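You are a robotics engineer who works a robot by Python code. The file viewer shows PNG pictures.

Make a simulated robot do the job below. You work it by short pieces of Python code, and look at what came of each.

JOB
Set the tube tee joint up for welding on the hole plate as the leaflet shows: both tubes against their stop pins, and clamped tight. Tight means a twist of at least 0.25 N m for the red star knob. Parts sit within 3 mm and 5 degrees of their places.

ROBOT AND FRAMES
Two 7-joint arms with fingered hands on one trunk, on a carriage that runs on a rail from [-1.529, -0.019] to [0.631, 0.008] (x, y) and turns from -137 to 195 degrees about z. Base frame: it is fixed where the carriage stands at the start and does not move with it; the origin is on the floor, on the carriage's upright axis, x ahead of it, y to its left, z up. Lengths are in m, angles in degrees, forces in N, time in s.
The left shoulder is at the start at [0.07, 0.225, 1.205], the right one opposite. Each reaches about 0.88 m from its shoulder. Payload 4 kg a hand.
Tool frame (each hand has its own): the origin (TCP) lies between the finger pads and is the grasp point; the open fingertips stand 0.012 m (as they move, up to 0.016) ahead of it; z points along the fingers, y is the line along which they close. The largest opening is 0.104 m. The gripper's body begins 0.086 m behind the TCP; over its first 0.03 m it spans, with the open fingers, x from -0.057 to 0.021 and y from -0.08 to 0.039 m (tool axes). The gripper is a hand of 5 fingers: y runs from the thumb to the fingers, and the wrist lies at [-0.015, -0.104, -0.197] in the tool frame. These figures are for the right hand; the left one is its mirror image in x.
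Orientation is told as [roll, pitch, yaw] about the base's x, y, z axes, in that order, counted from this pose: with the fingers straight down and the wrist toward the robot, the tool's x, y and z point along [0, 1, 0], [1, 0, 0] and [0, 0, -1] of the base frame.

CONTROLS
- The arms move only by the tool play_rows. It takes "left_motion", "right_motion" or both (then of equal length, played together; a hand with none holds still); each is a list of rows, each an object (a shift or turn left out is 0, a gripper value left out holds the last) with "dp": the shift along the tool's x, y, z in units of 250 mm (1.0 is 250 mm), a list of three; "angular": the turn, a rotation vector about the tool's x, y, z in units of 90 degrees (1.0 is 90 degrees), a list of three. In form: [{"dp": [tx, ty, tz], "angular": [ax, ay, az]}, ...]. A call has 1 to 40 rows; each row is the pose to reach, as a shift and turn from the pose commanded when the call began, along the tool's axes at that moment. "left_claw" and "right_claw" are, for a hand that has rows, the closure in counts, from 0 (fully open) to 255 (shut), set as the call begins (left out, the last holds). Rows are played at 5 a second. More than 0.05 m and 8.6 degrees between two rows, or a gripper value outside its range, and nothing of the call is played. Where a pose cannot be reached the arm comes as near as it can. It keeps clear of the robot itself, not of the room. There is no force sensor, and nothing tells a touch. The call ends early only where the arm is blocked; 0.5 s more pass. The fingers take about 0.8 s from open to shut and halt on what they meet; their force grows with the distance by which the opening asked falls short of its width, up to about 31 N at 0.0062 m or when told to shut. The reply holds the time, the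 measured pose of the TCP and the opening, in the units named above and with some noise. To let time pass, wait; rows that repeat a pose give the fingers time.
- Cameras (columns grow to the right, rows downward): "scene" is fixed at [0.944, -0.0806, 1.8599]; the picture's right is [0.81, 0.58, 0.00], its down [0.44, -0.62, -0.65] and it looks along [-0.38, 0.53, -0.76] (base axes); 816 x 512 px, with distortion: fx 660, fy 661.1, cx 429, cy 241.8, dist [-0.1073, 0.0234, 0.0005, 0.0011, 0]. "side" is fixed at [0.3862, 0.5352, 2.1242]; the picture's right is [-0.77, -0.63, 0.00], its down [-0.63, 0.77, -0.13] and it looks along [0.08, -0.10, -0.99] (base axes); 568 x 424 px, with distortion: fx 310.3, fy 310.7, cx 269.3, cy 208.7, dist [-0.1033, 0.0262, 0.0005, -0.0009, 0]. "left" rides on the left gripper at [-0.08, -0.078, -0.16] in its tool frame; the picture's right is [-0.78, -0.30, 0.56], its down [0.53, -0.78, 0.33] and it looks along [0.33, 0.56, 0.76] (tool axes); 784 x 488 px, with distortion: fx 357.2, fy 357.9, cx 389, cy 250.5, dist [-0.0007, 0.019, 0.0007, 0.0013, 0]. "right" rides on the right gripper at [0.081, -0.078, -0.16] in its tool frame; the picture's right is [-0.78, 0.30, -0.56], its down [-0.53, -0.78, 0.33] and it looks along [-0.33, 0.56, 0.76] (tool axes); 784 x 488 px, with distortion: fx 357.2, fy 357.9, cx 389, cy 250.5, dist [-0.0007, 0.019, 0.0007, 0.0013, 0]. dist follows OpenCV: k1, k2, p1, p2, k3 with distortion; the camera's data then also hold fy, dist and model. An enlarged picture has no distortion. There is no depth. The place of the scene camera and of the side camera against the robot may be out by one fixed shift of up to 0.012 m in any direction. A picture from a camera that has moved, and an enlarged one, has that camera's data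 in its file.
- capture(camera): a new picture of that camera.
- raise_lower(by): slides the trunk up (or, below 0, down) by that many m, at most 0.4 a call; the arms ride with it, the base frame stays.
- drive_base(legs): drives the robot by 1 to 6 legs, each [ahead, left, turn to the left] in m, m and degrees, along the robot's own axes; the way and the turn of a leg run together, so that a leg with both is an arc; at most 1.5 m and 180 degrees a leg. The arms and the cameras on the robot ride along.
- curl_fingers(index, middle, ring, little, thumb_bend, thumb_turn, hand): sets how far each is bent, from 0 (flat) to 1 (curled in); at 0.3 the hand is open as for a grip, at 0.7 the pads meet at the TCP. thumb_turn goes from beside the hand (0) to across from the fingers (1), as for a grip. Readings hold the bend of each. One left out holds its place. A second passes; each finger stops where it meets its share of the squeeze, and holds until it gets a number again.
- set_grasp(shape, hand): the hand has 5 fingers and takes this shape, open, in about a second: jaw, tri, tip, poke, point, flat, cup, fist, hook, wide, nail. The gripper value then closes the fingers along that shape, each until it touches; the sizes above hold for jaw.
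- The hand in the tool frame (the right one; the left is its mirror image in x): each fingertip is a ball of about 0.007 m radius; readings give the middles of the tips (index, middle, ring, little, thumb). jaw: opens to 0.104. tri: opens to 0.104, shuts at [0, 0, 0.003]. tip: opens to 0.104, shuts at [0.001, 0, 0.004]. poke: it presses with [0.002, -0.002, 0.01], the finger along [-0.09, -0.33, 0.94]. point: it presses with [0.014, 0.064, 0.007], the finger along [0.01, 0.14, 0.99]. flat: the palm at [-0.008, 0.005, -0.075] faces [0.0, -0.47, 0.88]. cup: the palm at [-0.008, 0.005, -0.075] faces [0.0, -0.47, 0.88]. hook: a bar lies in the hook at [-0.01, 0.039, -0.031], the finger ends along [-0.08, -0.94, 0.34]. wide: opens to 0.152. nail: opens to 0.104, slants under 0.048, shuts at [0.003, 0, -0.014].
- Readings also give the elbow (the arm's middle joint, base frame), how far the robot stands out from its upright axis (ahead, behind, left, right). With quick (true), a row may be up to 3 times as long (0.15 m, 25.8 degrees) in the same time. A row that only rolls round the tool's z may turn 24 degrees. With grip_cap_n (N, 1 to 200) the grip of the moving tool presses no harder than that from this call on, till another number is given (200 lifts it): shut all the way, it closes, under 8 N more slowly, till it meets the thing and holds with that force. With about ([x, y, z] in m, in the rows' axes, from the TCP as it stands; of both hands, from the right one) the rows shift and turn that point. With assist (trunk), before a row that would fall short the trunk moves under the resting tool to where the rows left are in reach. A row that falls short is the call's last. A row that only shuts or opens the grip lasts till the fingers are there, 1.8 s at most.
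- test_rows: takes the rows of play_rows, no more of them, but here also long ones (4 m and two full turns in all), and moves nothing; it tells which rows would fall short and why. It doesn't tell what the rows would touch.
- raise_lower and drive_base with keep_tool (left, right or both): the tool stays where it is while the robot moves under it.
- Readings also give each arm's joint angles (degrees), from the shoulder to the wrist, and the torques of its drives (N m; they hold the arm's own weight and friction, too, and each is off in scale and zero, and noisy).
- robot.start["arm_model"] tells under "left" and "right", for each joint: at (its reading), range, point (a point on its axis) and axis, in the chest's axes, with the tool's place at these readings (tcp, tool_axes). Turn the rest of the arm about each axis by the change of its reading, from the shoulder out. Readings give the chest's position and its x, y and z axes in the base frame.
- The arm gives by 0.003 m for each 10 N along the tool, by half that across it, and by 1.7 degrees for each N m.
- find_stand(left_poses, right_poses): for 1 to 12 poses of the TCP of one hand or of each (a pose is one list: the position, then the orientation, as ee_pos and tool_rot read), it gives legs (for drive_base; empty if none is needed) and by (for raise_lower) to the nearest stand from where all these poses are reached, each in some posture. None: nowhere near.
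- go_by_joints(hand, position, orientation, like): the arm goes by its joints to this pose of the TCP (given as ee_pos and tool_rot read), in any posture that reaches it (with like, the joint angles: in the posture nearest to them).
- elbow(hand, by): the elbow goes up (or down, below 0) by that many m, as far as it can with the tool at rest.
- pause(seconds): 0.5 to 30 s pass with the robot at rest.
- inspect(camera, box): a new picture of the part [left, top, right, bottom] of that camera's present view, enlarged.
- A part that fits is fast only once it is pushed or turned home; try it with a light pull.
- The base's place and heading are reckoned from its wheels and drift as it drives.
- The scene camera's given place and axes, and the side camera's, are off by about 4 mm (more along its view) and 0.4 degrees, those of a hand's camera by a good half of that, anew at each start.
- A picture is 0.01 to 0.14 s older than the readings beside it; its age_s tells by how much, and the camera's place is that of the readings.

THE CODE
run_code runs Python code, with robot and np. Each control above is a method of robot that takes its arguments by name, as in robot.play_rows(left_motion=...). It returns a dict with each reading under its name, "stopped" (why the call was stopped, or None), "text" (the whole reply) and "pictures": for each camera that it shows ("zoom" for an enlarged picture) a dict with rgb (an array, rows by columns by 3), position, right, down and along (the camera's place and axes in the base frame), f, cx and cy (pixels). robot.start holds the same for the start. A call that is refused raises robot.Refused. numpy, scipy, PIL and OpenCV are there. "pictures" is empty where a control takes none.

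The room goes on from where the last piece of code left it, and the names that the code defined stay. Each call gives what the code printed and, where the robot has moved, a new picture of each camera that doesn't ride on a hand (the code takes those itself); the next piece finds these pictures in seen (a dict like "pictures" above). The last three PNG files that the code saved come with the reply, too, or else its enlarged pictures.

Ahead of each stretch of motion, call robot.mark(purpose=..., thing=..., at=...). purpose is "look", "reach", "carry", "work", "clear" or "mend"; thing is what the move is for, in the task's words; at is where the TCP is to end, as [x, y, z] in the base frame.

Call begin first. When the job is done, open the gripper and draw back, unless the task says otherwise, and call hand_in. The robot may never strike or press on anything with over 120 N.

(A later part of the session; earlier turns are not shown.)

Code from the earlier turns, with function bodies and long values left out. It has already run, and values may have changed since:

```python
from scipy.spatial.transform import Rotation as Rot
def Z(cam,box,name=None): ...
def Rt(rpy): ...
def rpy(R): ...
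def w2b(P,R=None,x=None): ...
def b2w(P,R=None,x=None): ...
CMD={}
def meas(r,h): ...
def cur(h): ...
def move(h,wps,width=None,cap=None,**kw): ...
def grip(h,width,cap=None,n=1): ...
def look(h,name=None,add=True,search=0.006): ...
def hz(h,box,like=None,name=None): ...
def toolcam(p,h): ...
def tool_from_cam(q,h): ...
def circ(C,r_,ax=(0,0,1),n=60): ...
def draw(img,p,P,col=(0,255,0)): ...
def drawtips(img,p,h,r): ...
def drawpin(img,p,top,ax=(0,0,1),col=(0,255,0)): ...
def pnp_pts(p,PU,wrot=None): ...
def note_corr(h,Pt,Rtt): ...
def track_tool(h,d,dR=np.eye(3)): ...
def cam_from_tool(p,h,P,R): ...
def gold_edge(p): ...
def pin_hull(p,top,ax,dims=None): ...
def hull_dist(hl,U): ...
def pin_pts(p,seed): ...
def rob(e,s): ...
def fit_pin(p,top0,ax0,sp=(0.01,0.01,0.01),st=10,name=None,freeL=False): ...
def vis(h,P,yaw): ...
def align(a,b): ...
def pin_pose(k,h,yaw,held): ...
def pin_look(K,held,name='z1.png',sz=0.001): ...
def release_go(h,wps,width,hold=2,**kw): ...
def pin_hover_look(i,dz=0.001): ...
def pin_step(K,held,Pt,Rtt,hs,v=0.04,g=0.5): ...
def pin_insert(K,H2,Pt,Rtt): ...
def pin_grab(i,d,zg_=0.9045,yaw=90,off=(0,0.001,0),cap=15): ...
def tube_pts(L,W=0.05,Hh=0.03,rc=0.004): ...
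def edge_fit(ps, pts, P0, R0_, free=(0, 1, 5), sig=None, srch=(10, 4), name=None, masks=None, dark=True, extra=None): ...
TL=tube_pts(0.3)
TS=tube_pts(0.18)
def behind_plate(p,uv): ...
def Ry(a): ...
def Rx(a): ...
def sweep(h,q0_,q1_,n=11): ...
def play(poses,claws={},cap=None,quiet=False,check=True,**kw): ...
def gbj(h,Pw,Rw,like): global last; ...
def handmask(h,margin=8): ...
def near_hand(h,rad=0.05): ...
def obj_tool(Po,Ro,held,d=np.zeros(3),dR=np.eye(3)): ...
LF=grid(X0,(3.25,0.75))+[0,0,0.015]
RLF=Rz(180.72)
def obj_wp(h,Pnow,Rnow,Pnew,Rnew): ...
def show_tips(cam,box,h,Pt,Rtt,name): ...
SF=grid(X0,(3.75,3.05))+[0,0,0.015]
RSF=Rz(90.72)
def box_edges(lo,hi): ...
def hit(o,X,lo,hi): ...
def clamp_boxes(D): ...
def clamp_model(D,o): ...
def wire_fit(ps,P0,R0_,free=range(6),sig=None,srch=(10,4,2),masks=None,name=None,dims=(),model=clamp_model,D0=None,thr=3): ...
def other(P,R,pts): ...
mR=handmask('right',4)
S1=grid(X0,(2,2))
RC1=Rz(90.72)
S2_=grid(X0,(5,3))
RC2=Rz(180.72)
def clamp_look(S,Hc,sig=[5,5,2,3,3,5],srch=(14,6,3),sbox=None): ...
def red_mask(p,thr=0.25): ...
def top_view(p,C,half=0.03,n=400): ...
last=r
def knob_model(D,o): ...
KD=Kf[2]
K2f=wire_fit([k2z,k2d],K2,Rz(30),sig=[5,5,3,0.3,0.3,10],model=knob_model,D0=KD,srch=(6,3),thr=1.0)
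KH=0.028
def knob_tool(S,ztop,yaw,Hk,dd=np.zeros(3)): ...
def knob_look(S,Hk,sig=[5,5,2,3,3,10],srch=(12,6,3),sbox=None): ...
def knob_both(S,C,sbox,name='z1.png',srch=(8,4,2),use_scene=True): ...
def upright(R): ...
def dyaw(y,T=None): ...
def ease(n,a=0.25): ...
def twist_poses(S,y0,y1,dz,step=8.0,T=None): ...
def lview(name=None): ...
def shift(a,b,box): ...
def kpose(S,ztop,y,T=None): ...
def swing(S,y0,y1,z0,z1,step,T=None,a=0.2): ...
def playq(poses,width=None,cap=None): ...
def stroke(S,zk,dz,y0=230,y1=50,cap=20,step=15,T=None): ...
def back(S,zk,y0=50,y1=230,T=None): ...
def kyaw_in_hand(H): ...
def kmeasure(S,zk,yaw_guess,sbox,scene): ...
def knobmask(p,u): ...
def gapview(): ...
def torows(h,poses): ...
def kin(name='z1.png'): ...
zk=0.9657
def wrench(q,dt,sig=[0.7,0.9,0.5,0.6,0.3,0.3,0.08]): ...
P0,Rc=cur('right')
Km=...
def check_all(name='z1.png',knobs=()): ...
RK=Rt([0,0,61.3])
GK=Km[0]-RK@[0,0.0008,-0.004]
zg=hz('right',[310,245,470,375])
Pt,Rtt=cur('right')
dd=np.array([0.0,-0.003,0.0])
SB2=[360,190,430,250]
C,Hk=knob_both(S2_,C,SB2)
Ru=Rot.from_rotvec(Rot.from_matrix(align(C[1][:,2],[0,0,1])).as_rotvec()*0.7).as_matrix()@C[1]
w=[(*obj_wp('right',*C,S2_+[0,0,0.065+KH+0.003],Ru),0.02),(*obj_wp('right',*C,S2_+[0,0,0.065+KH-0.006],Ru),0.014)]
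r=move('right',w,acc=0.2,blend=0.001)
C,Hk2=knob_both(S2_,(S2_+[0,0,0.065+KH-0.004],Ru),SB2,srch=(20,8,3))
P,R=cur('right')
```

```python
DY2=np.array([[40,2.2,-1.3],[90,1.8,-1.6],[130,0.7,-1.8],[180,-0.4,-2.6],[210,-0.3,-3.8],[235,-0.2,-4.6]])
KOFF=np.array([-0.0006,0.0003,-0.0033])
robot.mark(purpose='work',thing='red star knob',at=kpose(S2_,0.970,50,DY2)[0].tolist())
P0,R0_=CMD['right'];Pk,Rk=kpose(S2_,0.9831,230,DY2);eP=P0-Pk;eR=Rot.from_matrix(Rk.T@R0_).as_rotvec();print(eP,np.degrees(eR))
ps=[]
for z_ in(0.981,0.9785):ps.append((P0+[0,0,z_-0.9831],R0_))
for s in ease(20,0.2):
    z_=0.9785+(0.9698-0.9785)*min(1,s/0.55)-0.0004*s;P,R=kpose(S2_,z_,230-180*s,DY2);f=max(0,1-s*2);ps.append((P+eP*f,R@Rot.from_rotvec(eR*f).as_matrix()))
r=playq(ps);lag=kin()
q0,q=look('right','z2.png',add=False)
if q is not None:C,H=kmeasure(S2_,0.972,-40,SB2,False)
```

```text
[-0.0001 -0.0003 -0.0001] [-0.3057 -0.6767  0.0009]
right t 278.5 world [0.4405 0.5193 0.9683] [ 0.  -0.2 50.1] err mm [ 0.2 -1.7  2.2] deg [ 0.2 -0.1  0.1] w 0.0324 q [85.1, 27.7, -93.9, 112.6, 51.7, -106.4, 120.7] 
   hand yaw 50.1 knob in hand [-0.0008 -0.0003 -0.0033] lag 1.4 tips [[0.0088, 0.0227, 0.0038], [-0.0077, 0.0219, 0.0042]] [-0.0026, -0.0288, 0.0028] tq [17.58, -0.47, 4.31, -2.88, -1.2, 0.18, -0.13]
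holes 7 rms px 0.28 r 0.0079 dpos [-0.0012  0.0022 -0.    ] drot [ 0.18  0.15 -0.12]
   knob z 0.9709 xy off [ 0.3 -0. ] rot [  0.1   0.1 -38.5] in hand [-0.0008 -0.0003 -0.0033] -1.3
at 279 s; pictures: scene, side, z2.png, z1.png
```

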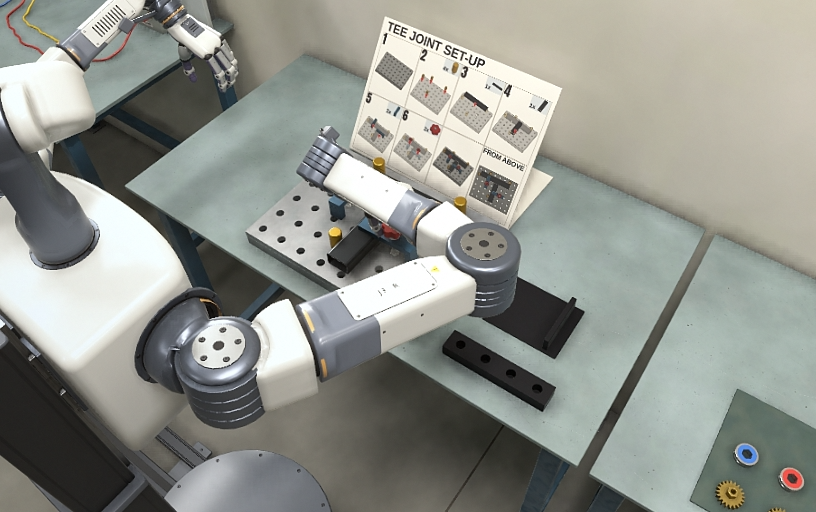

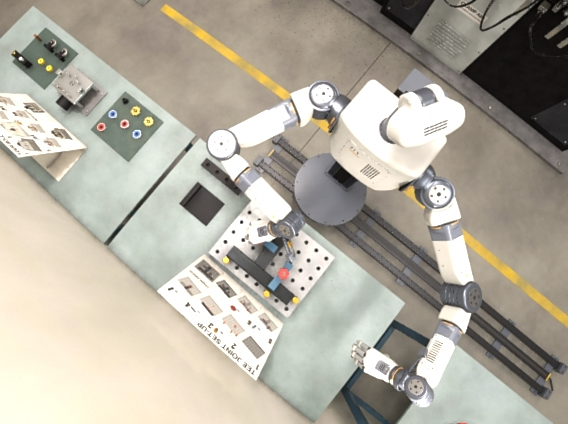

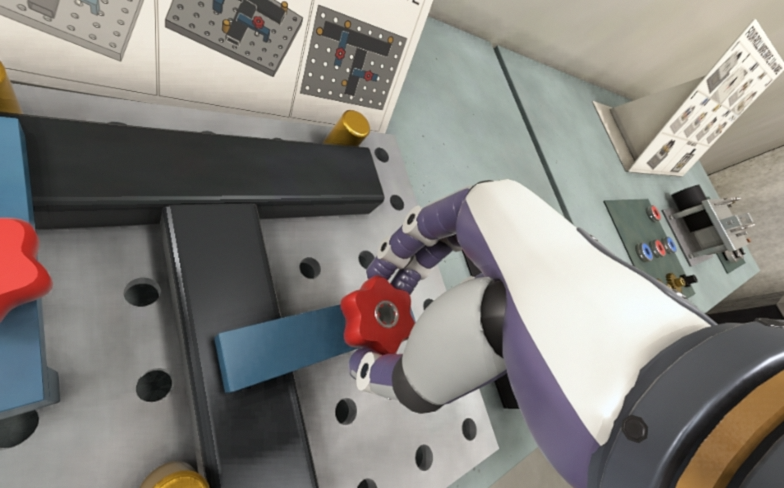

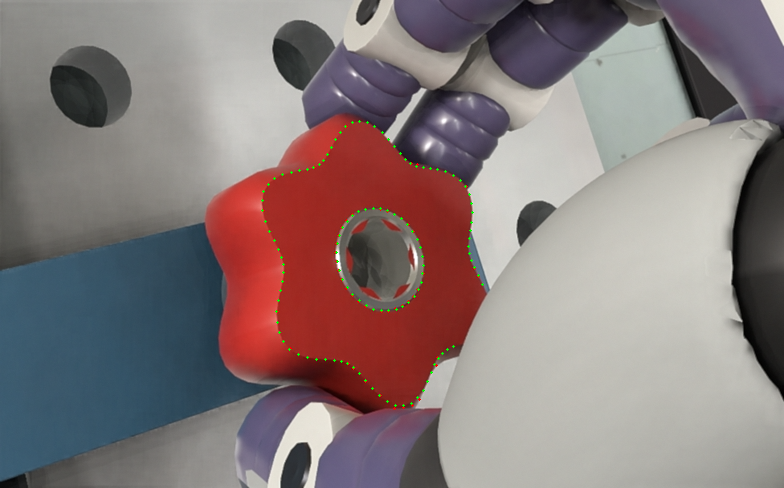

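```python
print(S2_, KOFF, DY2)
print(cur('right'))
print({k:v for k,v in last.items() if k not in ('pictures','text')})
try: print('zk',zk)
except Exception as e: print(e)
```

```text
[0.4389 0.5222 0.896 ] [-0.0006  0.0003 -0.0033] [[ 40.    2.2  -1.3]
 [ 90.    1.8  -1.6]
 [130.    0.7  -1.8]
 [180.   -0.4  -2.6]
 [210.   -0.3  -3.8]
 [235.   -0.2  -4.6]]
(array([0.4403, 0.5209, 0.9661]), array([[-0.766 ,  0.6428, -0.    ],
       [ 0.6428,  0.766 , -0.    ],
       [-0.    ,  0.    , -1.    ]]))
{'stopped': None, 't': 278.5, 'left_ee_pos': [-0.099, 0.5775, 1.0288], 'left_tool_rot': [0.3, -0.2, 12.3], 'left_width': 0.0663, 'left_shape': 'jaw', 'left_bend': [0.44, 0.44, 0.45, 0.45, 0.45, 0.99], 'left_fingertips': [[-0.0061, 0.0398, 0.0039], [0.0109, 0.0411, 0.0038], [0.0271, 0.0414, -0.0002], [0.0429, 0.0421, -0.0134], [0.0, -0.0417, 0.0032]], 'left_joint angles': [68.8, 59.7, -50.8, 63.1, 107.3, -94.0, -73.9], 'left_joint torques': [15.09, 4.99, 6.82, 1.86, 0.78, 0.27, 0.12], 'left_elbow': [-0.1743, 0.2592, 1.1595], 'right_ee_pos': [0.4404, 0.5202, 0.9655], 'right_tool_rot': [0.3, -0.6, 50.3], 'right_width': 0.0324, 'right_shape': 'tri', 'right_bend': [0.59, 0.58, 1.0, 1.0, 0.58, 1.0], 'right_fingertips': [[0.0088, 0.0227, 0.0038], [-0.0077, 0.0219, 0.0042], [-0.0253, -0.0037, -0.0663], [-0.0366, -0.004, -0.0712], [-0.0026, -0.0288, 0.0028]], 'right_joint angles': [85.1, 27.7, -93.9, 112.6, 51.7, -106.4, 120.7], 'right_joint torques': [17.58, -0.47, 4.31, -2.88, -1.2, 0.18, -0.13], 'right_elbow': [0.7014, 0.3759, 1.1853], "right joints allow a turn about the tool's z of": [60.0, -270.0], 'trunk travel left (down, up)': [-0.71, 0.23], 'robot x, y, heading': [0.3309, 0.0062, 89.0], 'stands out': [0.634, 0.228, 2.082, 0.523], 'chest position': [0.3304, 0.004, 1.2136], 'chest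 axes': [[0.0136, 0.9999, 0.0009], [-0.9999, 0.0136, 0.0002], [0.0002, -0.0009, 1.0]]}
zk 0.9657
at 279 s; pictures: none, as the robot has not moved
```

```python
zk=0.9709
robot.mark(purpose='work',thing='red star knob',at=[0.4389,0.5222,0.964])
for i in range(3):
    back(S2_,zk,T=DY2)
    C,H=kmeasure(S2_,zk,-39,SB2,True)
    assert abs(C[0][2]-zk)<0.0015 and np.linalg.norm((C[0]-S2_)[:2])<0.003
    stroke(S2_,zk,-0.0009,T=DY2);zk-=0.00075
    lag=kin()
    if abs(lag)>10: break
print(zk,last['t'])
```

```text
right t 282.4 world [0.4384 0.5173 0.9693] [  -0.1   -0.1 -129.6] err mm [-0.9 -0.3  1.7] deg [0.  0.2 0.4] w 0.0556 q [82.6, 29.7, -86.9, 77.1, 120.5, -90.5, -94.6] 
   knob z 0.9715 xy off [-0.   0.1] rot [ -0.   -0.  -39.2] in hand [-0.0001  0.0003 -0.0035] -0.3
right t 287.2 world [0.4413 0.5189 0.9678] [ 0.4  0.3 50.5] err mm [ 1.  -2.1  1.1] deg [0.1 0.5 0.5] w 0.0306 q [87.3, 27.7, -96.3, 112.7, 53.5, -104.3, 121.9] 
[[0.0088, 0.0213, 0.0038], [-0.0095, 0.022, 0.0044]] [-0.0006, -0.0265, 0.003] [17.42, -1.45, 4.81, -2.55, -0.7, 0.23, -0.15]
   hand yaw 50.5 knob in hand [-0.0005  0.0003 -0.0037] lag 2.3 tips [[0.0088, 0.0213, 0.0038], [-0.0095, 0.022, 0.0044]] [-0.0006, -0.0265, 0.003] tq [17.42, -1.45, 4.81, -2.55, -0.7, 0.23, -0.15]
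right t 291.2 world [0.4376 0.5157 0.9658] [  -0.    -0.6 -129.8] err mm [-1.7 -1.9 -1.1] deg [-0.4  0.4  0.2] w 0.0558 q [83.9, 29.7, -89.2, 77.0, 122.3, -89.5, -95.3] 
   knob z 0.9707 xy off [-0.   0.1] rot [  0.   -0.1 -37.6] in hand [-0.0002  0.     -0.0043] -2.1
right t 295.9 world [0.4405 0.5206 0.9655] [ 0.1 -0.  50.3] err mm [ 0.2 -0.4 -0.4] deg [0.1 0.1 0.3] w 0.0321 q [87.4, 27.4, -96.9, 112.5, 53.5, -104.1, 122.3] 
[[0.0084, 0.0223, 0.0044], [-0.0099, 0.0225, 0.0034]] [-0.0014, -0.0277, 0.0033] [17.55, 0.09, 4.18, -3.72, -0.99, -0.73, -0.27]
   hand yaw 50.3 knob in hand [-0.0017  0.0005 -0.0042] lag 4.3 tips [[0.0084, 0.0223, 0.0044], [-0.0099, 0.0225, 0.0034]] [-0.0014, -0.0277, 0.0033] tq [17.55, 0.09, 4.18, -3.72, -0.99, -0.73, -0.27]
right t 300.0 world [0.439  0.5155 0.9663] [   0.1   -0.1 -129.9] err mm [-0.3 -2.1  0.1] deg [-0.1  0.   0.1] w 0.0552 q [86.9, 29.9, -93.1, 77.5, 125.0, -87.6, -96.0] 
   knob z 0.9702 xy off [ 0.1 -0. ] rot [  0.1  -0.  -35.4] in hand [-0.001  -0.0002 -0.0043] -4.3
right t 304.8 world [0.442  0.5199 0.9655] [ 0.2  0.2 50.2] err mm [ 1.7 -1.1  0.3] deg [0.  0.3 0.2] w 0.0315 q [91.9, 27.0, -101.1, 112.7, 56.8, -101.1, 124.4] 
[[0.01, 0.0218, 0.0044], [-0.0096, 0.0224, 0.0037]] [-0.0001, -0.0272, 0.0031] [18.2, 1.24, 4.35, -3.2, -1.24, -0.71, -0.18]
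   hand yaw 50.2 knob in hand [-0.0012  0.0001 -0.004 ] lag 6.1 tips [[0.01, 0.0218, 0.0044], [-0.0096, 0.0224, 0.0037]] [-0.0001, -0.0272, 0.0031] tq [18.2, 1.24, 4.35, -3.2, -1.24, -0.71, -0.18]
0.9686499999999999 304.8
at 305 s; pictures: scene, side, z1.png
```

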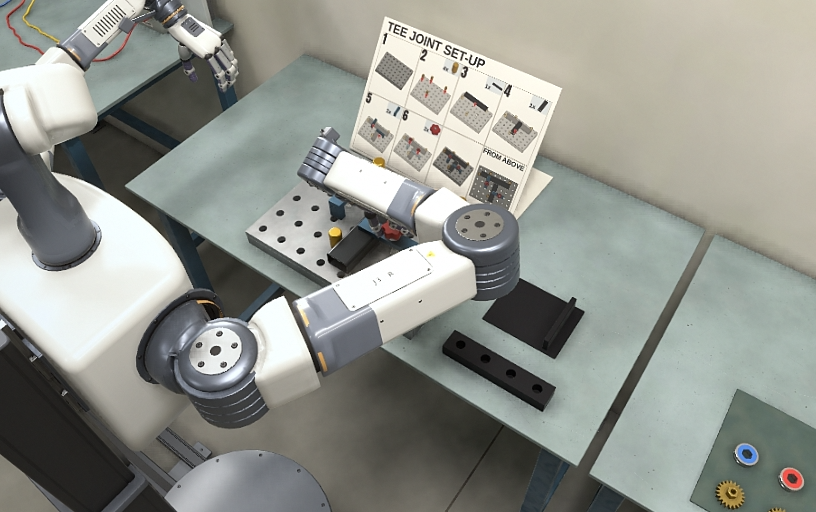

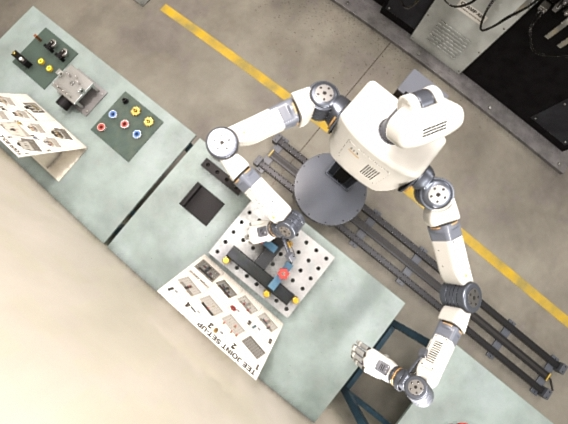

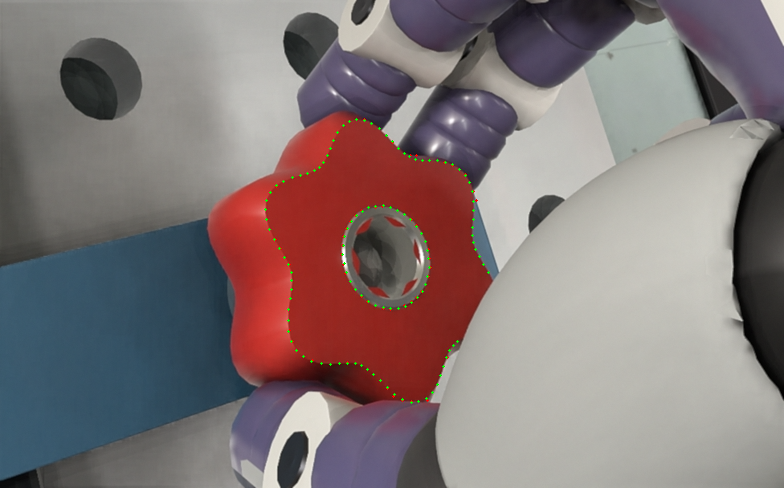

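```python
for i in range(3):
    y0=float(np.clip(230+lag,228,235))
    back(S2_,zk,y1=y0,T=DY2)
    C,H=kmeasure(S2_,zk,-39.5+lag,SB2,True)
    assert abs(C[0][2]-zk)<0.0018 and np.linalg.norm((C[0]-S2_)[:2])<0.003
    stroke(S2_,zk,-0.0009,y0=y0,T=DY2);zk-=0.00075*(y0-50)/180
    lag=kin()
    if abs(lag)>10: break
print(zk,last['t'])
```

```text
right t 309.0 world [0.4401 0.5165 0.9665] [   0.    -0.1 -124.9] err mm [ 0.8 -1.   1.2] deg [-0.1  0.   0.1] w 0.0553 q [87.0, 28.3, -92.8, 75.5, 124.8, -91.3, -100.0] 
   knob z 0.9694 xy off [0. 0.] rot [  0.   -0.  -33.8] in hand [-0.0012  0.0014 -0.003 ] -0.8
right t 313.8 world [0.4401 0.5198 0.9659] [-0.1 -0.1 50. ] err mm [-0.2 -1.2  1.5] deg [ 0.  -0.1 -0. ] w 0.0309 q [91.6, 26.8, -100.5, 112.4, 56.9, -101.9, 124.2] 
[[0.0104, 0.0231, 0.0038], [-0.0097, 0.023, 0.0044]] [-0.0011, -0.0273, 0.0027] [17.69, 0.39, 3.86, -3.26, -0.94, -0.77, -0.16]
   hand yaw 50.0 knob in hand [-0.0021  0.0008 -0.0031] lag 4.5 tips [[0.0104, 0.0231, 0.0038], [-0.0097, 0.023, 0.0044]] [-0.0011, -0.0273, 0.0027] tq [17.69, 0.39, 3.86, -3.26, -0.94, -0.77, -0.16]
right t 318.1 world [0.4411 0.5173 0.9652] [   0.1   -0.3 -125.6] err mm [ 1.8 -0.2  0.7] deg [-0.3  0.1 -0.2] w 0.0555 q [86.6, 28.4, -92.6, 75.7, 124.5, -90.8, -99.4] 
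   knob z 0.9685 xy off [-0.   0.1] rot [ -0.1  -0.1 -35.4] in hand [-0.0009  0.0008 -0.0038] -0.2
right t 323.2 world [0.4405 0.5188 0.964 ] [ 0.2  0.2 49.9] err mm [ 0.2 -2.1  0.3] deg [ 0.   0.3 -0.1] w 0.0316 q [91.7, 27.2, -99.9, 112.8, 57.1, -102.2, 124.0] 
[[0.0092, 0.0218, 0.0039], [-0.0099, 0.0232, 0.004]] [-0.0009, -0.0272, 0.0023] [18.33, 0.75, 4.86, -3.18, -1.42, -1.04, -0.15]
   hand yaw 49.9 knob in hand [-0.0016  0.0004 -0.0039] lag 3.4 tips [[0.0092, 0.0218, 0.0039], [-0.0099, 0.0232, 0.004]] [-0.0009, -0.0272, 0.0023] tq [18.33, 0.75, 4.86, -3.18, -1.42, -1.04, -0.15]
right t 327.5 world [0.4386 0.5165 0.9646] [  -0.4   -0.2 -126.6] err mm [-0.7 -1.   0.8] deg [ 0.   0.4 -0. ] w 0.0551 q [85.9, 29.0, -90.7, 76.5, 123.6, -91.0, -97.8] 
   knob z 0.9677 xy off [-0.1  0.1] rot [  0.   -0.1 -37.5] in hand [-0.0009 -0.0002 -0.0038] 1.0
right t 332.0 world [0.4395 0.5197 0.9635] [ 0.   0.3 50.2] err mm [-0.8 -1.2  0.6] deg [-0.2  0.2  0.2] w 0.0315 q [91.0, 27.3, -98.8, 112.7, 56.7, -102.9, 123.1] 
[[0.0089, 0.0214, 0.0047], [-0.0095, 0.0218, 0.0027]] [-0.0014, -0.0274, 0.0026] [18.53, 0.39, 5.02, -2.97, -1.34, -0.46, -0.1]
   hand yaw 50.2 knob in hand [-0.0013  0.0008 -0.0035] lag 0.6 tips [[0.0089, 0.0214, 0.0047], [-0.0095, 0.0218, 0.0027]] [-0.0014, -0.0274, 0.0026] tq [18.53, 0.39, 5.02, -2.97, -1.34, -0.46, -0.1]
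0.9663461789963931 332.0
at 332 s; pictures: scene, side, z1.png
```

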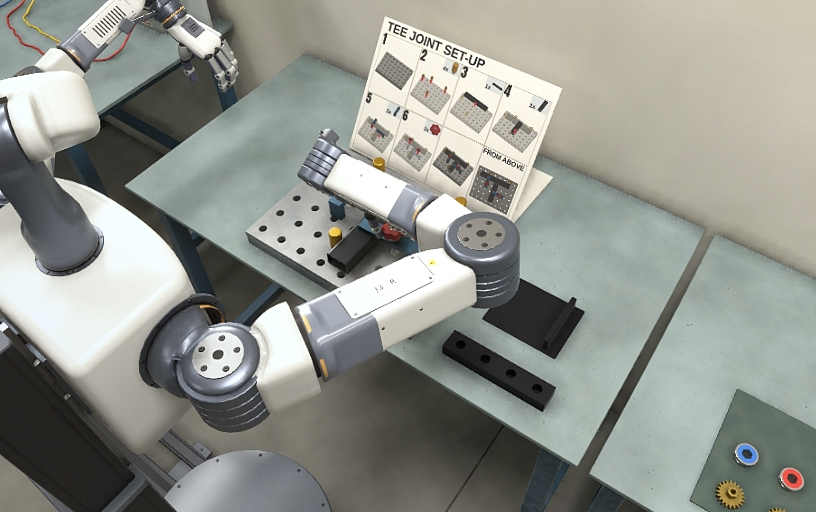

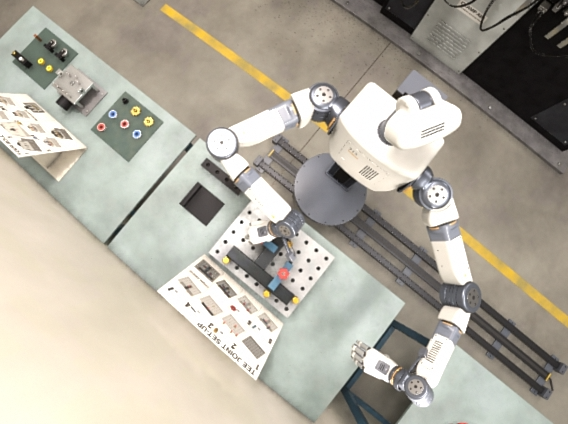

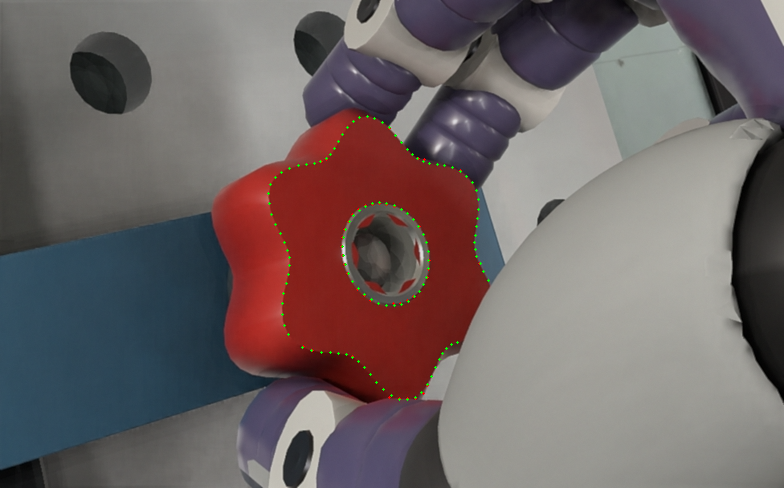

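```python
tq_free2=np.array(last['right_joint torques'])
y0=float(np.clip(230+lag,228,235))
back(S2_,zk,y1=y0,T=DY2)
C,H=kmeasure(S2_,zk,-39.5+lag,SB2,True)
assert abs(C[0][2]-zk)<0.0018 and np.linalg.norm((C[0]-S2_)[:2])<0.003
stroke(S2_,zk,-0.0009,y0=y0,T=DY2);zk-=0.00075*(y0-50)/180
lag=kin()
print(zk,last['t'])
```

```text
right t 336.1 world [0.4398 0.515  0.9625] [  -0.1   -0.2 -129.5] err mm [ 0.5 -2.5 -0.6] deg [-0.1  0.2 -0.2] w 0.0557 q [85.1, 29.9, -90.4, 77.4, 123.2, -89.1, -95.5] 
   knob z 0.9671 xy off [0.  0.1] rot [ -0.   -0.  -39.2] in hand [-0.001  -0.0005 -0.0044] -0.2
right t 340.7 world [0.4415 0.519  0.9629] [ 0.1 -0.2 50.2] err mm [ 1.2 -1.9  0.8] deg [ 0.2 -0.   0.2] w 0.031 q [89.3, 27.3, -97.9, 112.7, 55.0, -103.8, 122.8] 
[[0.0099, 0.0213, 0.0037], [-0.0078, 0.0214, 0.0042]] [-0.0003, -0.0273, 0.0035] [18.03, -0.63, 5.35, -2.78, -1.24, -0.17, -0.08]
   hand yaw 50.2 knob in hand [-0.0011  0.0002 -0.0041] lag 3.1 tips [[0.0099, 0.0213, 0.0037], [-0.0078, 0.0214, 0.0042]] [-0.0003, -0.0273, 0.0035] tq [18.03, -0.63, 5.35, -2.78, -1.24, -0.17, -0.08]
0.9655935444600784 340.7
at 341 s; pictures: scene, side, z1.png
```

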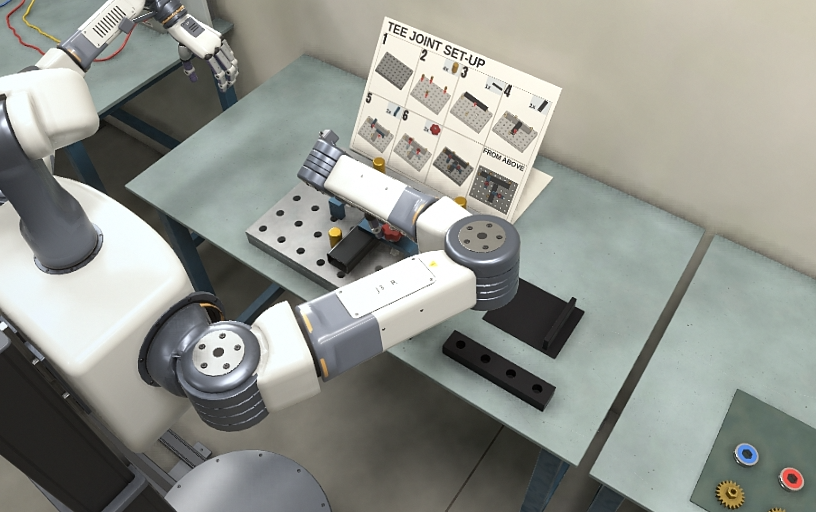

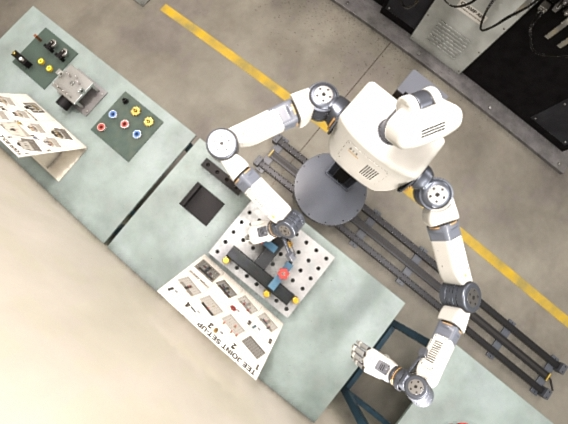

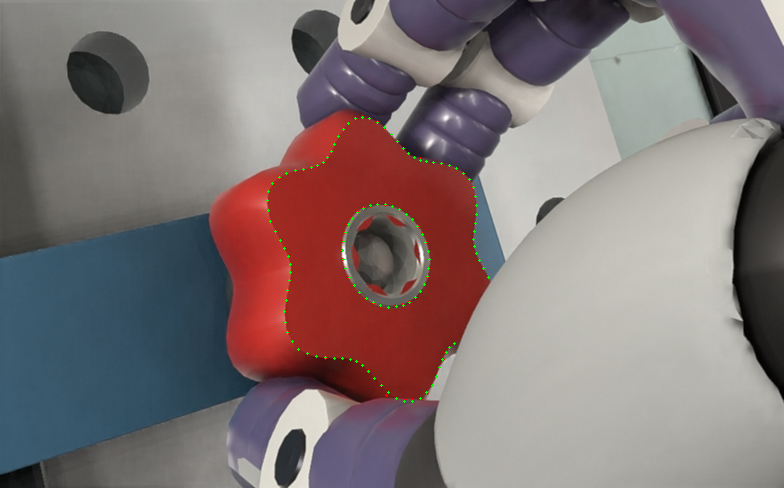

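```python
y0=float(np.clip(230+lag,228,235))
back(S2_,zk,y1=y0,T=DY2)
C,H=kmeasure(S2_,zk,-39.5+lag,SB2,True)
assert abs(C[0][2]-zk)<0.0018 and np.linalg.norm((C[0]-S2_)[:2])<0.003
stroke(S2_,zk,-0.0003,y0=y0,y1=170,cap=200,T=DY2);zk-=0.00075*(y0-170)/180
lag=kin()
print(zk,last['t'])
```

```text
right t 345.0 world [0.439  0.5164 0.9623] [  -0.1   -0.4 -126.7] err mm [-0.3 -1.1  0. ] deg [-0.3  0.3  0.2] w 0.0555 q [84.9, 29.0, -89.9, 76.1, 122.9, -91.3, -97.8] 
   knob z 0.9662 xy off [-0.1  0.1] rot [  0.   -0.1 -37.2] in hand [-0.0016  0.001  -0.0044] 0.5
right t 347.9 world [0.439  0.5164 0.9634] [  0.2  -0.1 170.1] err mm [ 0.1 -2.6  1.4] deg [-0.2  0.1  0.1] w 0.0307 q [89.3, 46.5, -97.0, 102.3, 107.2, -50.1, -33.4] 
[[0.0094, 0.022, 0.0045], [-0.0083, 0.0233, 0.0039]] [-0.0006, -0.0259, 0.003] [18.55, -0.22, 7.34, -3.11, 0.22, 1.26, -0.32]
   hand yaw 170.1 knob in hand [-0.002   0.0012 -0.0042] lag 1.1 tips [[0.0094, 0.022, 0.0045], [-0.0083, 0.0233, 0.0039]] [-0.0006, -0.0259, 0.003] tq [18.55, -0.22, 7.34, -3.11, 0.22, 1.26, -0.32]
0.9653305942456418 347.9
at 348 s; pictures: scene, side, z1.png
```

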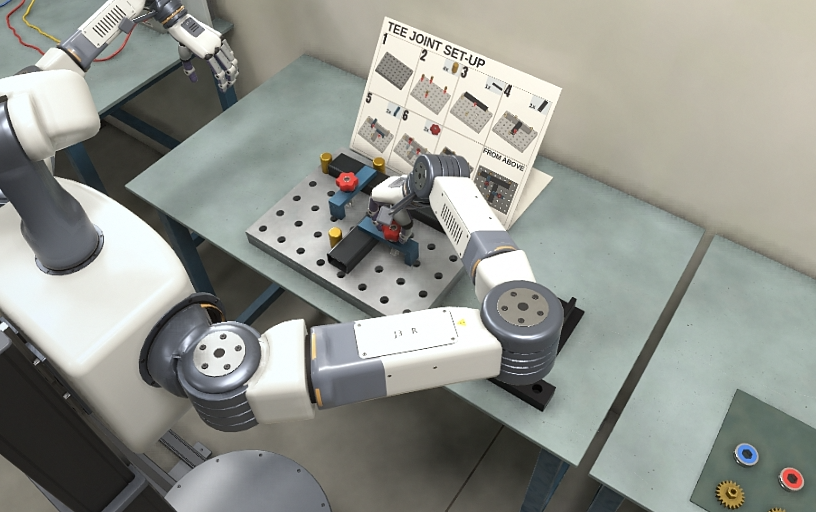

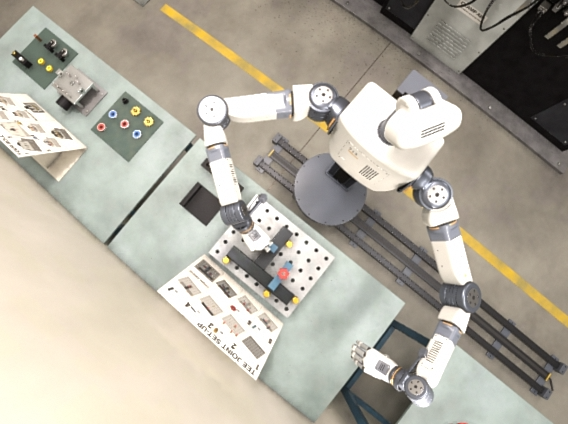

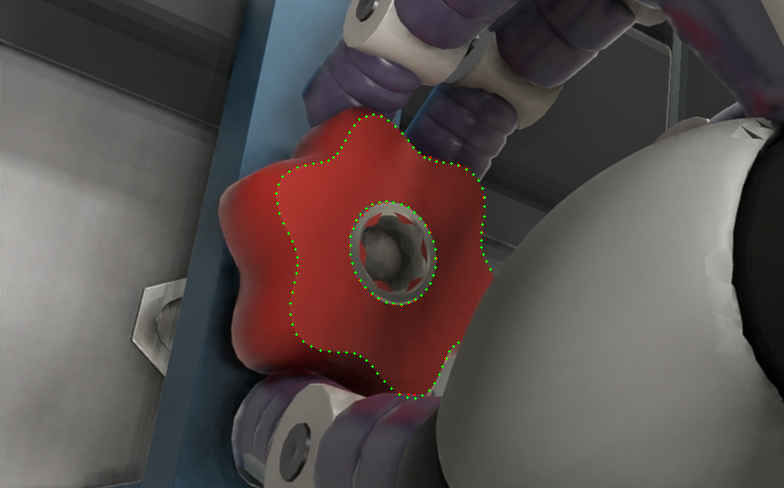

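```python
def turn(ya,yb,step=12):
    global zk
    dz=-0.00075*(ya-yb)/180
    r=playq(swing(S2_,ya,yb,zk,zk+dz,step,DY2));zk+=dz
    l=kin();e=rpy(b2w(*meas(last,'right'))[1])[2]%360-yb
    print('   yaw err',round(e,2));return l,e
ya=170
for yb in (125,85,50):
    lag,e=turn(ya,yb);ya=yb
    if lag>8 or e>0.7 or last['right_joint torques'][6]>0.1: break
print(ya,zk)
```

```text
right t 349.7 world [0.4381 0.5168 0.9627] [  0.2  -0.2 125.4] err mm [-1.3 -3.   0.9] deg [0.1 0.3 0.4] w 0.0274 q [92.8, 47.8, -102.6, 117.7, 60.7, -50.2, 45.1] 
   hand yaw 125.4 knob in hand [-0.0024  0.0008 -0.0039] lag 4.2 tips [[0.0094, 0.022, 0.0045], [-0.0079, 0.0223, 0.0036]] [-0.0016, -0.027, 0.0034] tq [18.34, 0.95, 6.66, -4.09, -1.27, 0.37, -0.25]
   yaw err 0.37
right t 350.8 world [0.4368 0.5194 0.9618] [ 0.3  0.1 85.8] err mm [-3.3 -0.9  0.1] deg [-0.   0.3  0.8] w 0.0252 q [91.7, 38.4, -100.5, 120.5, 48.4, -80.0, 92.0] 
   hand yaw 85.8 knob in hand [-0.0036  0.0007 -0.004 ] lag 10.8 tips [[0.0094, 0.0204, 0.0037], [-0.0079, 0.0223, 0.0036]] [-0.0051, -0.0266, 0.0029] tq [19.01, 2.12, 5.61, -4.94, -1.92, -1.19, 0.04]
   yaw err 0.77
85 0.9649764275789752
at 351 s; pictures: scene, side, z1.png
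```

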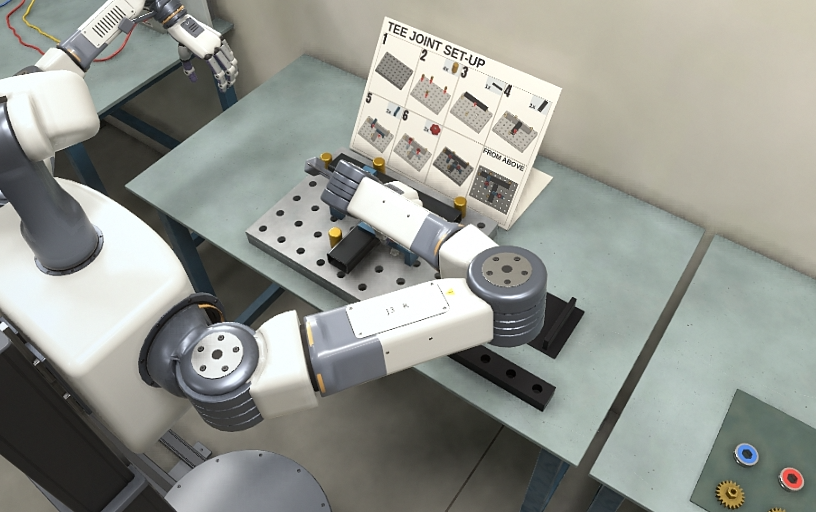

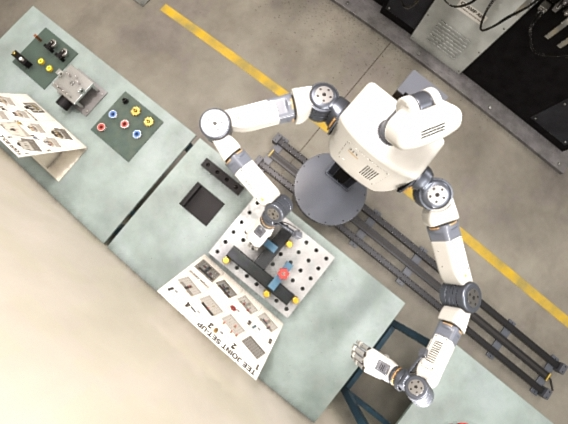

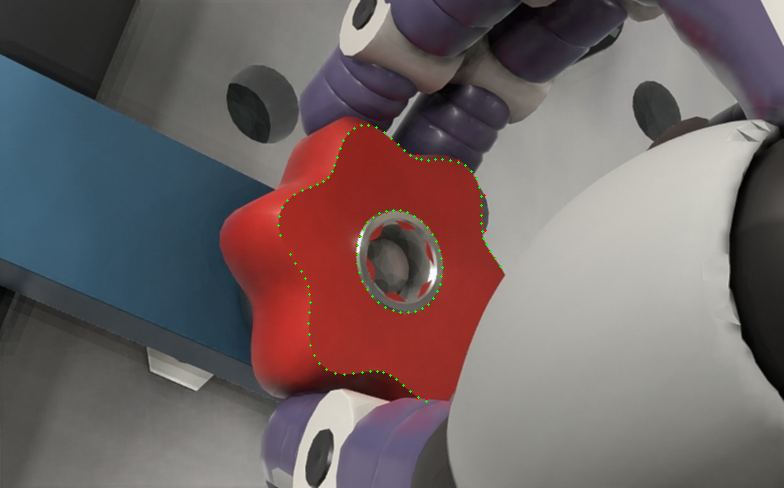

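```python
lag,e=turn(85,65,step=8)
q=last['right_joint angles']
print(wrench(q,np.array(last['right_joint torques'])-np.array([18.1,0.0,5.0,-3.2,-1.2,-0.2,-0.15])))
print(cur('right')[0], rpy(b2w(*meas(last,'right'))[1]))
```

```text
right t 351.8 world [0.4386 0.5188 0.9621] [ 0.4 -0.2 66.2] err mm [-1.6 -1.9  0.5] deg [0.3 0.3 1.2] w 0.0257 q [89.8, 32.1, -98.3, 117.4, 50.3, -94.7, 109.3] 
   hand yaw 66.2 knob in hand [-0.0035  0.0007 -0.0039] lag 10.3 tips [[0.0094, 0.0204, 0.0037], [-0.009, 0.0225, 0.0038]] [-0.0035, -0.0264, 0.0036] tq [19.51, 1.67, 4.85, -4.12, -1.59, -1.29, 0.17]
   yaw err 1.17
(array([ 0.2519, -3.205 ,  2.1354, -0.0483, -0.0941, -0.482 ]), array([1.6128, 1.5005, 1.4145, 0.2713, 0.2601, 0.1893]))
[0.4402 0.5207 0.9616] [ 0.3537 -0.1524 66.1722]
at 352 s; pictures: scene, side, z1.png
```

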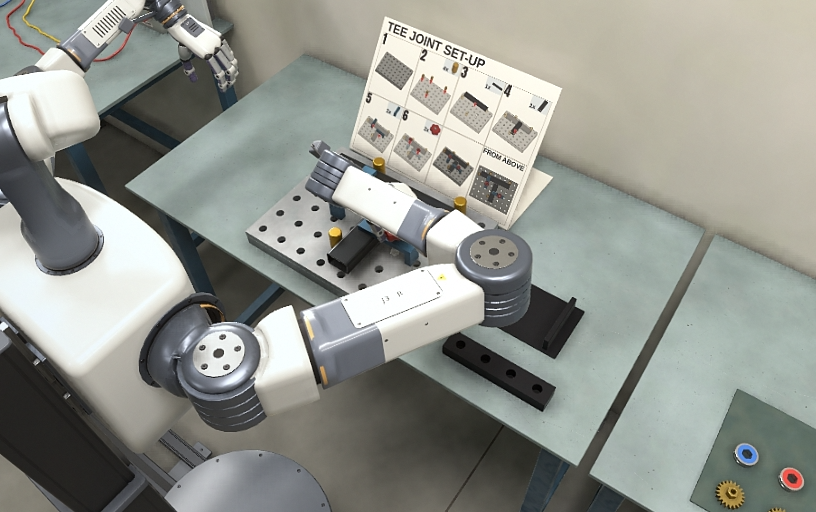

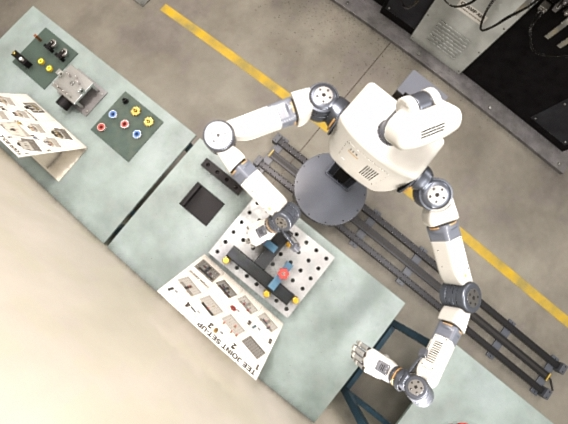

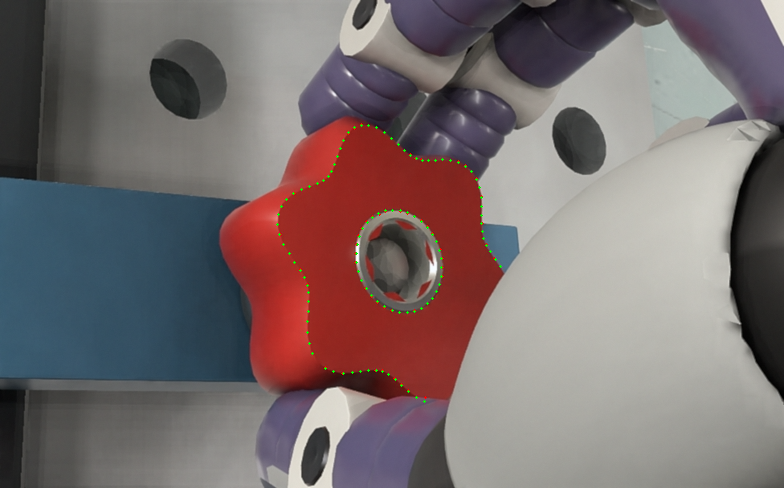

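```python
lag,e=turn(65,50,step=8)
q=last['right_joint angles']
base=np.mean([[17.42,-1.45,4.81,-2.55,-0.7,0.23,-0.15],[17.55,0.09,4.18,-3.72,-0.99,-0.73,-0.27],[18.2,1.24,4.35,-3.2,-1.24,-0.71,-0.18],[17.69,0.39,3.86,-3.26,-0.94,-0.77,-0.16],[18.33,0.75,4.86,-3.18,-1.42,-1.04,-0.15],[18.53,0.39,5.02,-2.97,-1.34,-0.46,-0.1],[18.03,-0.63,5.35,-2.78,-1.24,-0.17,-0.08]],0)
print(wrench(q,np.array(last['right_joint torques'])-base))
print(cur('right')[0], rpy(b2w(*meas(last,'right'))[1]))
```

```text
right t 352.8 world [0.4373 0.5197 0.9618] [ 0.2 -0.  51.3] err mm [-3.  -1.2  0.3] deg [0.2 0.2 1.3] w 0.0256 q [90.3, 27.4, -98.5, 112.9, 55.6, -102.6, 122.2] 
   hand yaw 51.3 knob in hand [-0.0034  0.0006 -0.0038] lag 11.3 tips [[0.0085, 0.0202, 0.0031], [-0.009, 0.0225, 0.0038]] [-0.0035, -0.0264, 0.0036] tq [19.06, 1.92, 4.55, -3.41, -0.98, -1.54, 0.29]
   yaw err 1.27
(array([-1.9119, -2.8226,  2.7655,  0.0329, -0.0498, -0.6253]), array([1.5859, 1.4801, 1.374 , 0.2711, 0.2556, 0.1878]))
[0.4403 0.5209 0.9615] [ 0.2435 -0.0051 51.2721]
at 353 s; pictures: scene, side, z1.png
```

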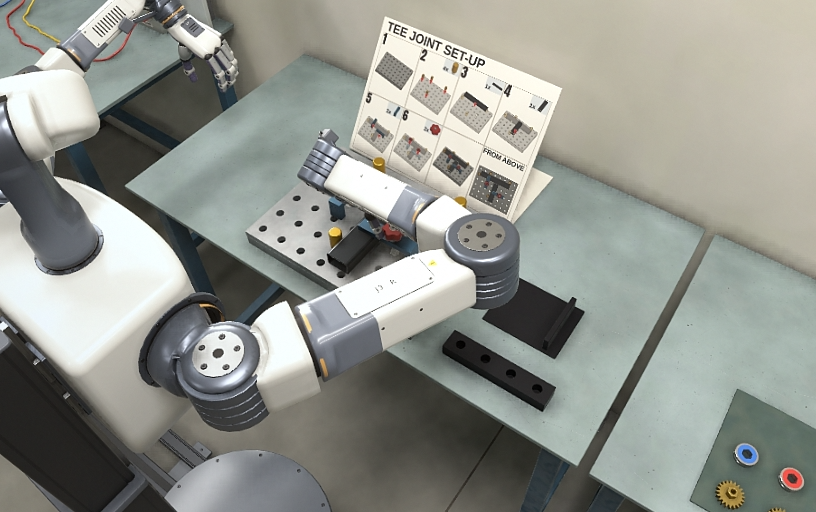

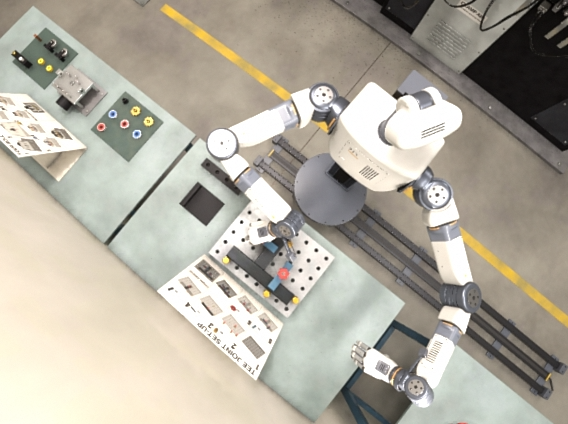

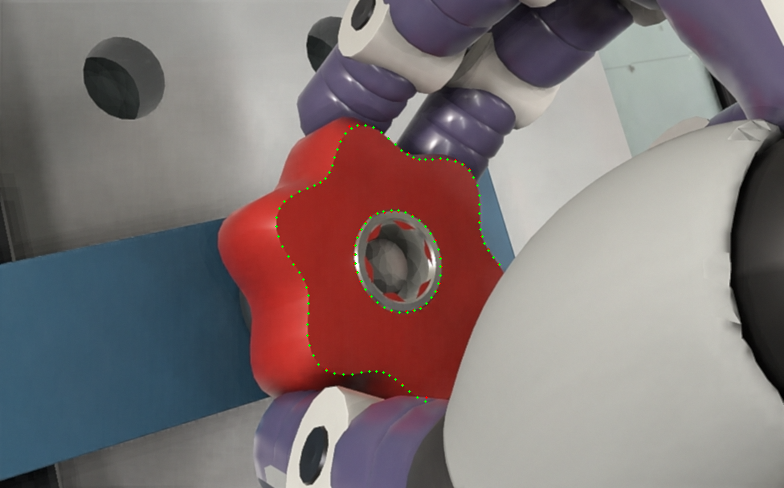

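```python
P0,Rc=cur('right')
robot.mark(purpose='clear',thing='red star knob',at=[0.72,0.48,1.08])
r=release_go('right',[(P0+[0,0,0.07],Rc,0.12),(np.array([0.72,0.48,1.08]),90)],0.075,hold=3)
check_all('z1.png')
```

```text
right t 357.0 world [0.7217 0.4809 1.0803] [ 0.2 -0.1 90. ] err mm [1.7 0.9 0.3] deg [ 0.1  0.2 -0. ] w 0.0733 q [107.8, 86.8, -94.7, 120.9, 76.5, -69.5, 35.7] 
fit [0.3759 0.5192 0.911 ] [ 0.    0.   90.69] [(58, np.float64(0.34)), (56, np.float64(0.15))]
short rel mm [-0.5  0.4  0. ]
fit [0.3498 0.6335 0.911 ] [   0.      0.   -179.19] [(72, np.float64(0.71)), (68, np.float64(0.29))]
long rel mm [-0.2 -0.1  0. ]
fit [0.2888 0.5697 0.9376] [ 0.31  0.32 91.32] {} [(135, 0.33), (115, 0.15)]
clamp rel mm [ 0.6 -0.6 -0.4]
fit [0.4389 0.5232 0.9378] [  -0.2     0.33 -178.63] {} [(127, 0.32), (98, 0.07)]
clamp rel mm [ 0.   1.  -0.2]
at 357 s; pictures: scene, side, z1.png
```

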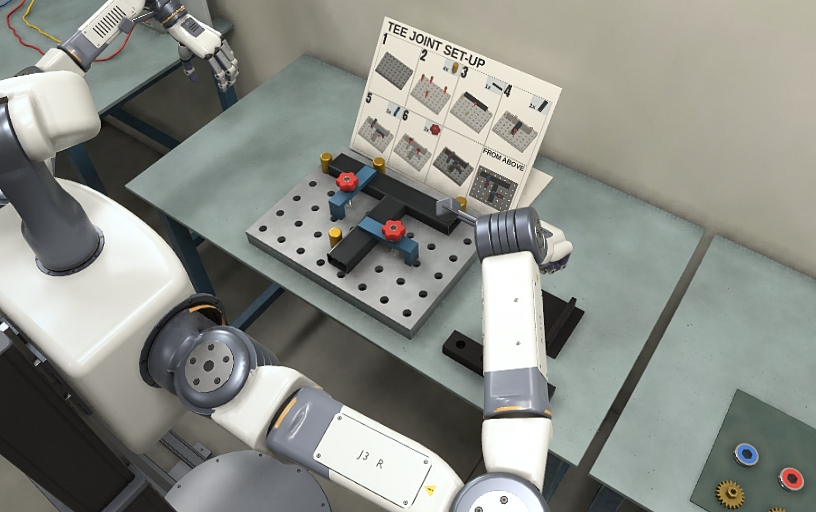

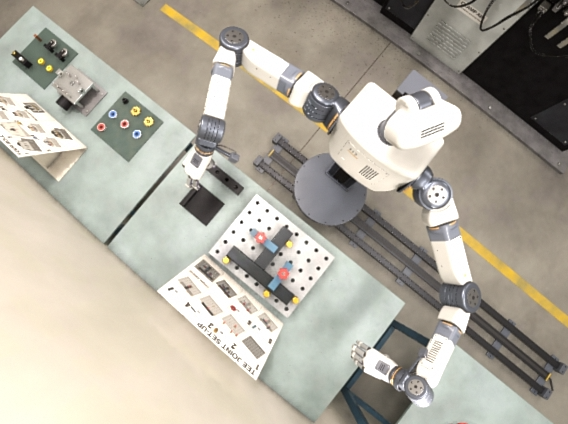

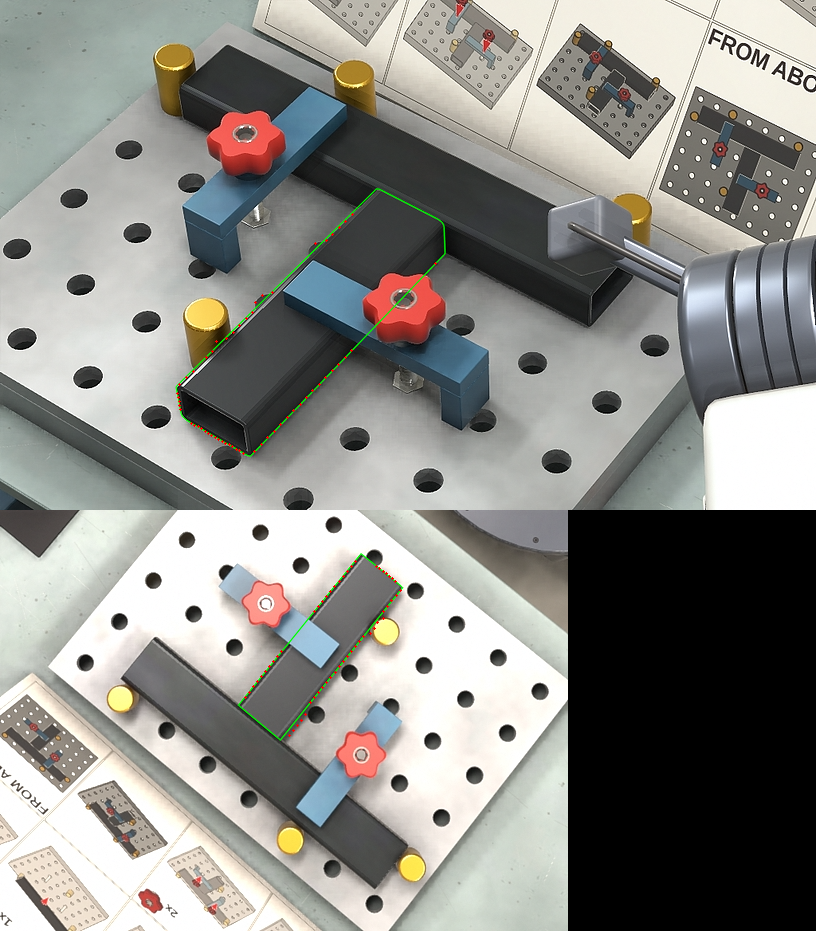

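```python
from PIL import Image
a=robot.inspect(camera='scene',box=[345,10,570,230])['pictures']['zoom']['rgb'];Image.fromarray(a).save('f1.png')
a=robot.inspect(camera='scene',box=[455,150,535,220])['pictures']['zoom']['rgb'];Image.fromarray(a).save('f2.png')
a=robot.inspect(camera='scene',box=[305,140,475,290])['pictures']['zoom']['rgb'];Image.fromarray(a).save('f3.png')
```

```text
at 357 s; pictures: f1.png, f2.png, f3.png
```

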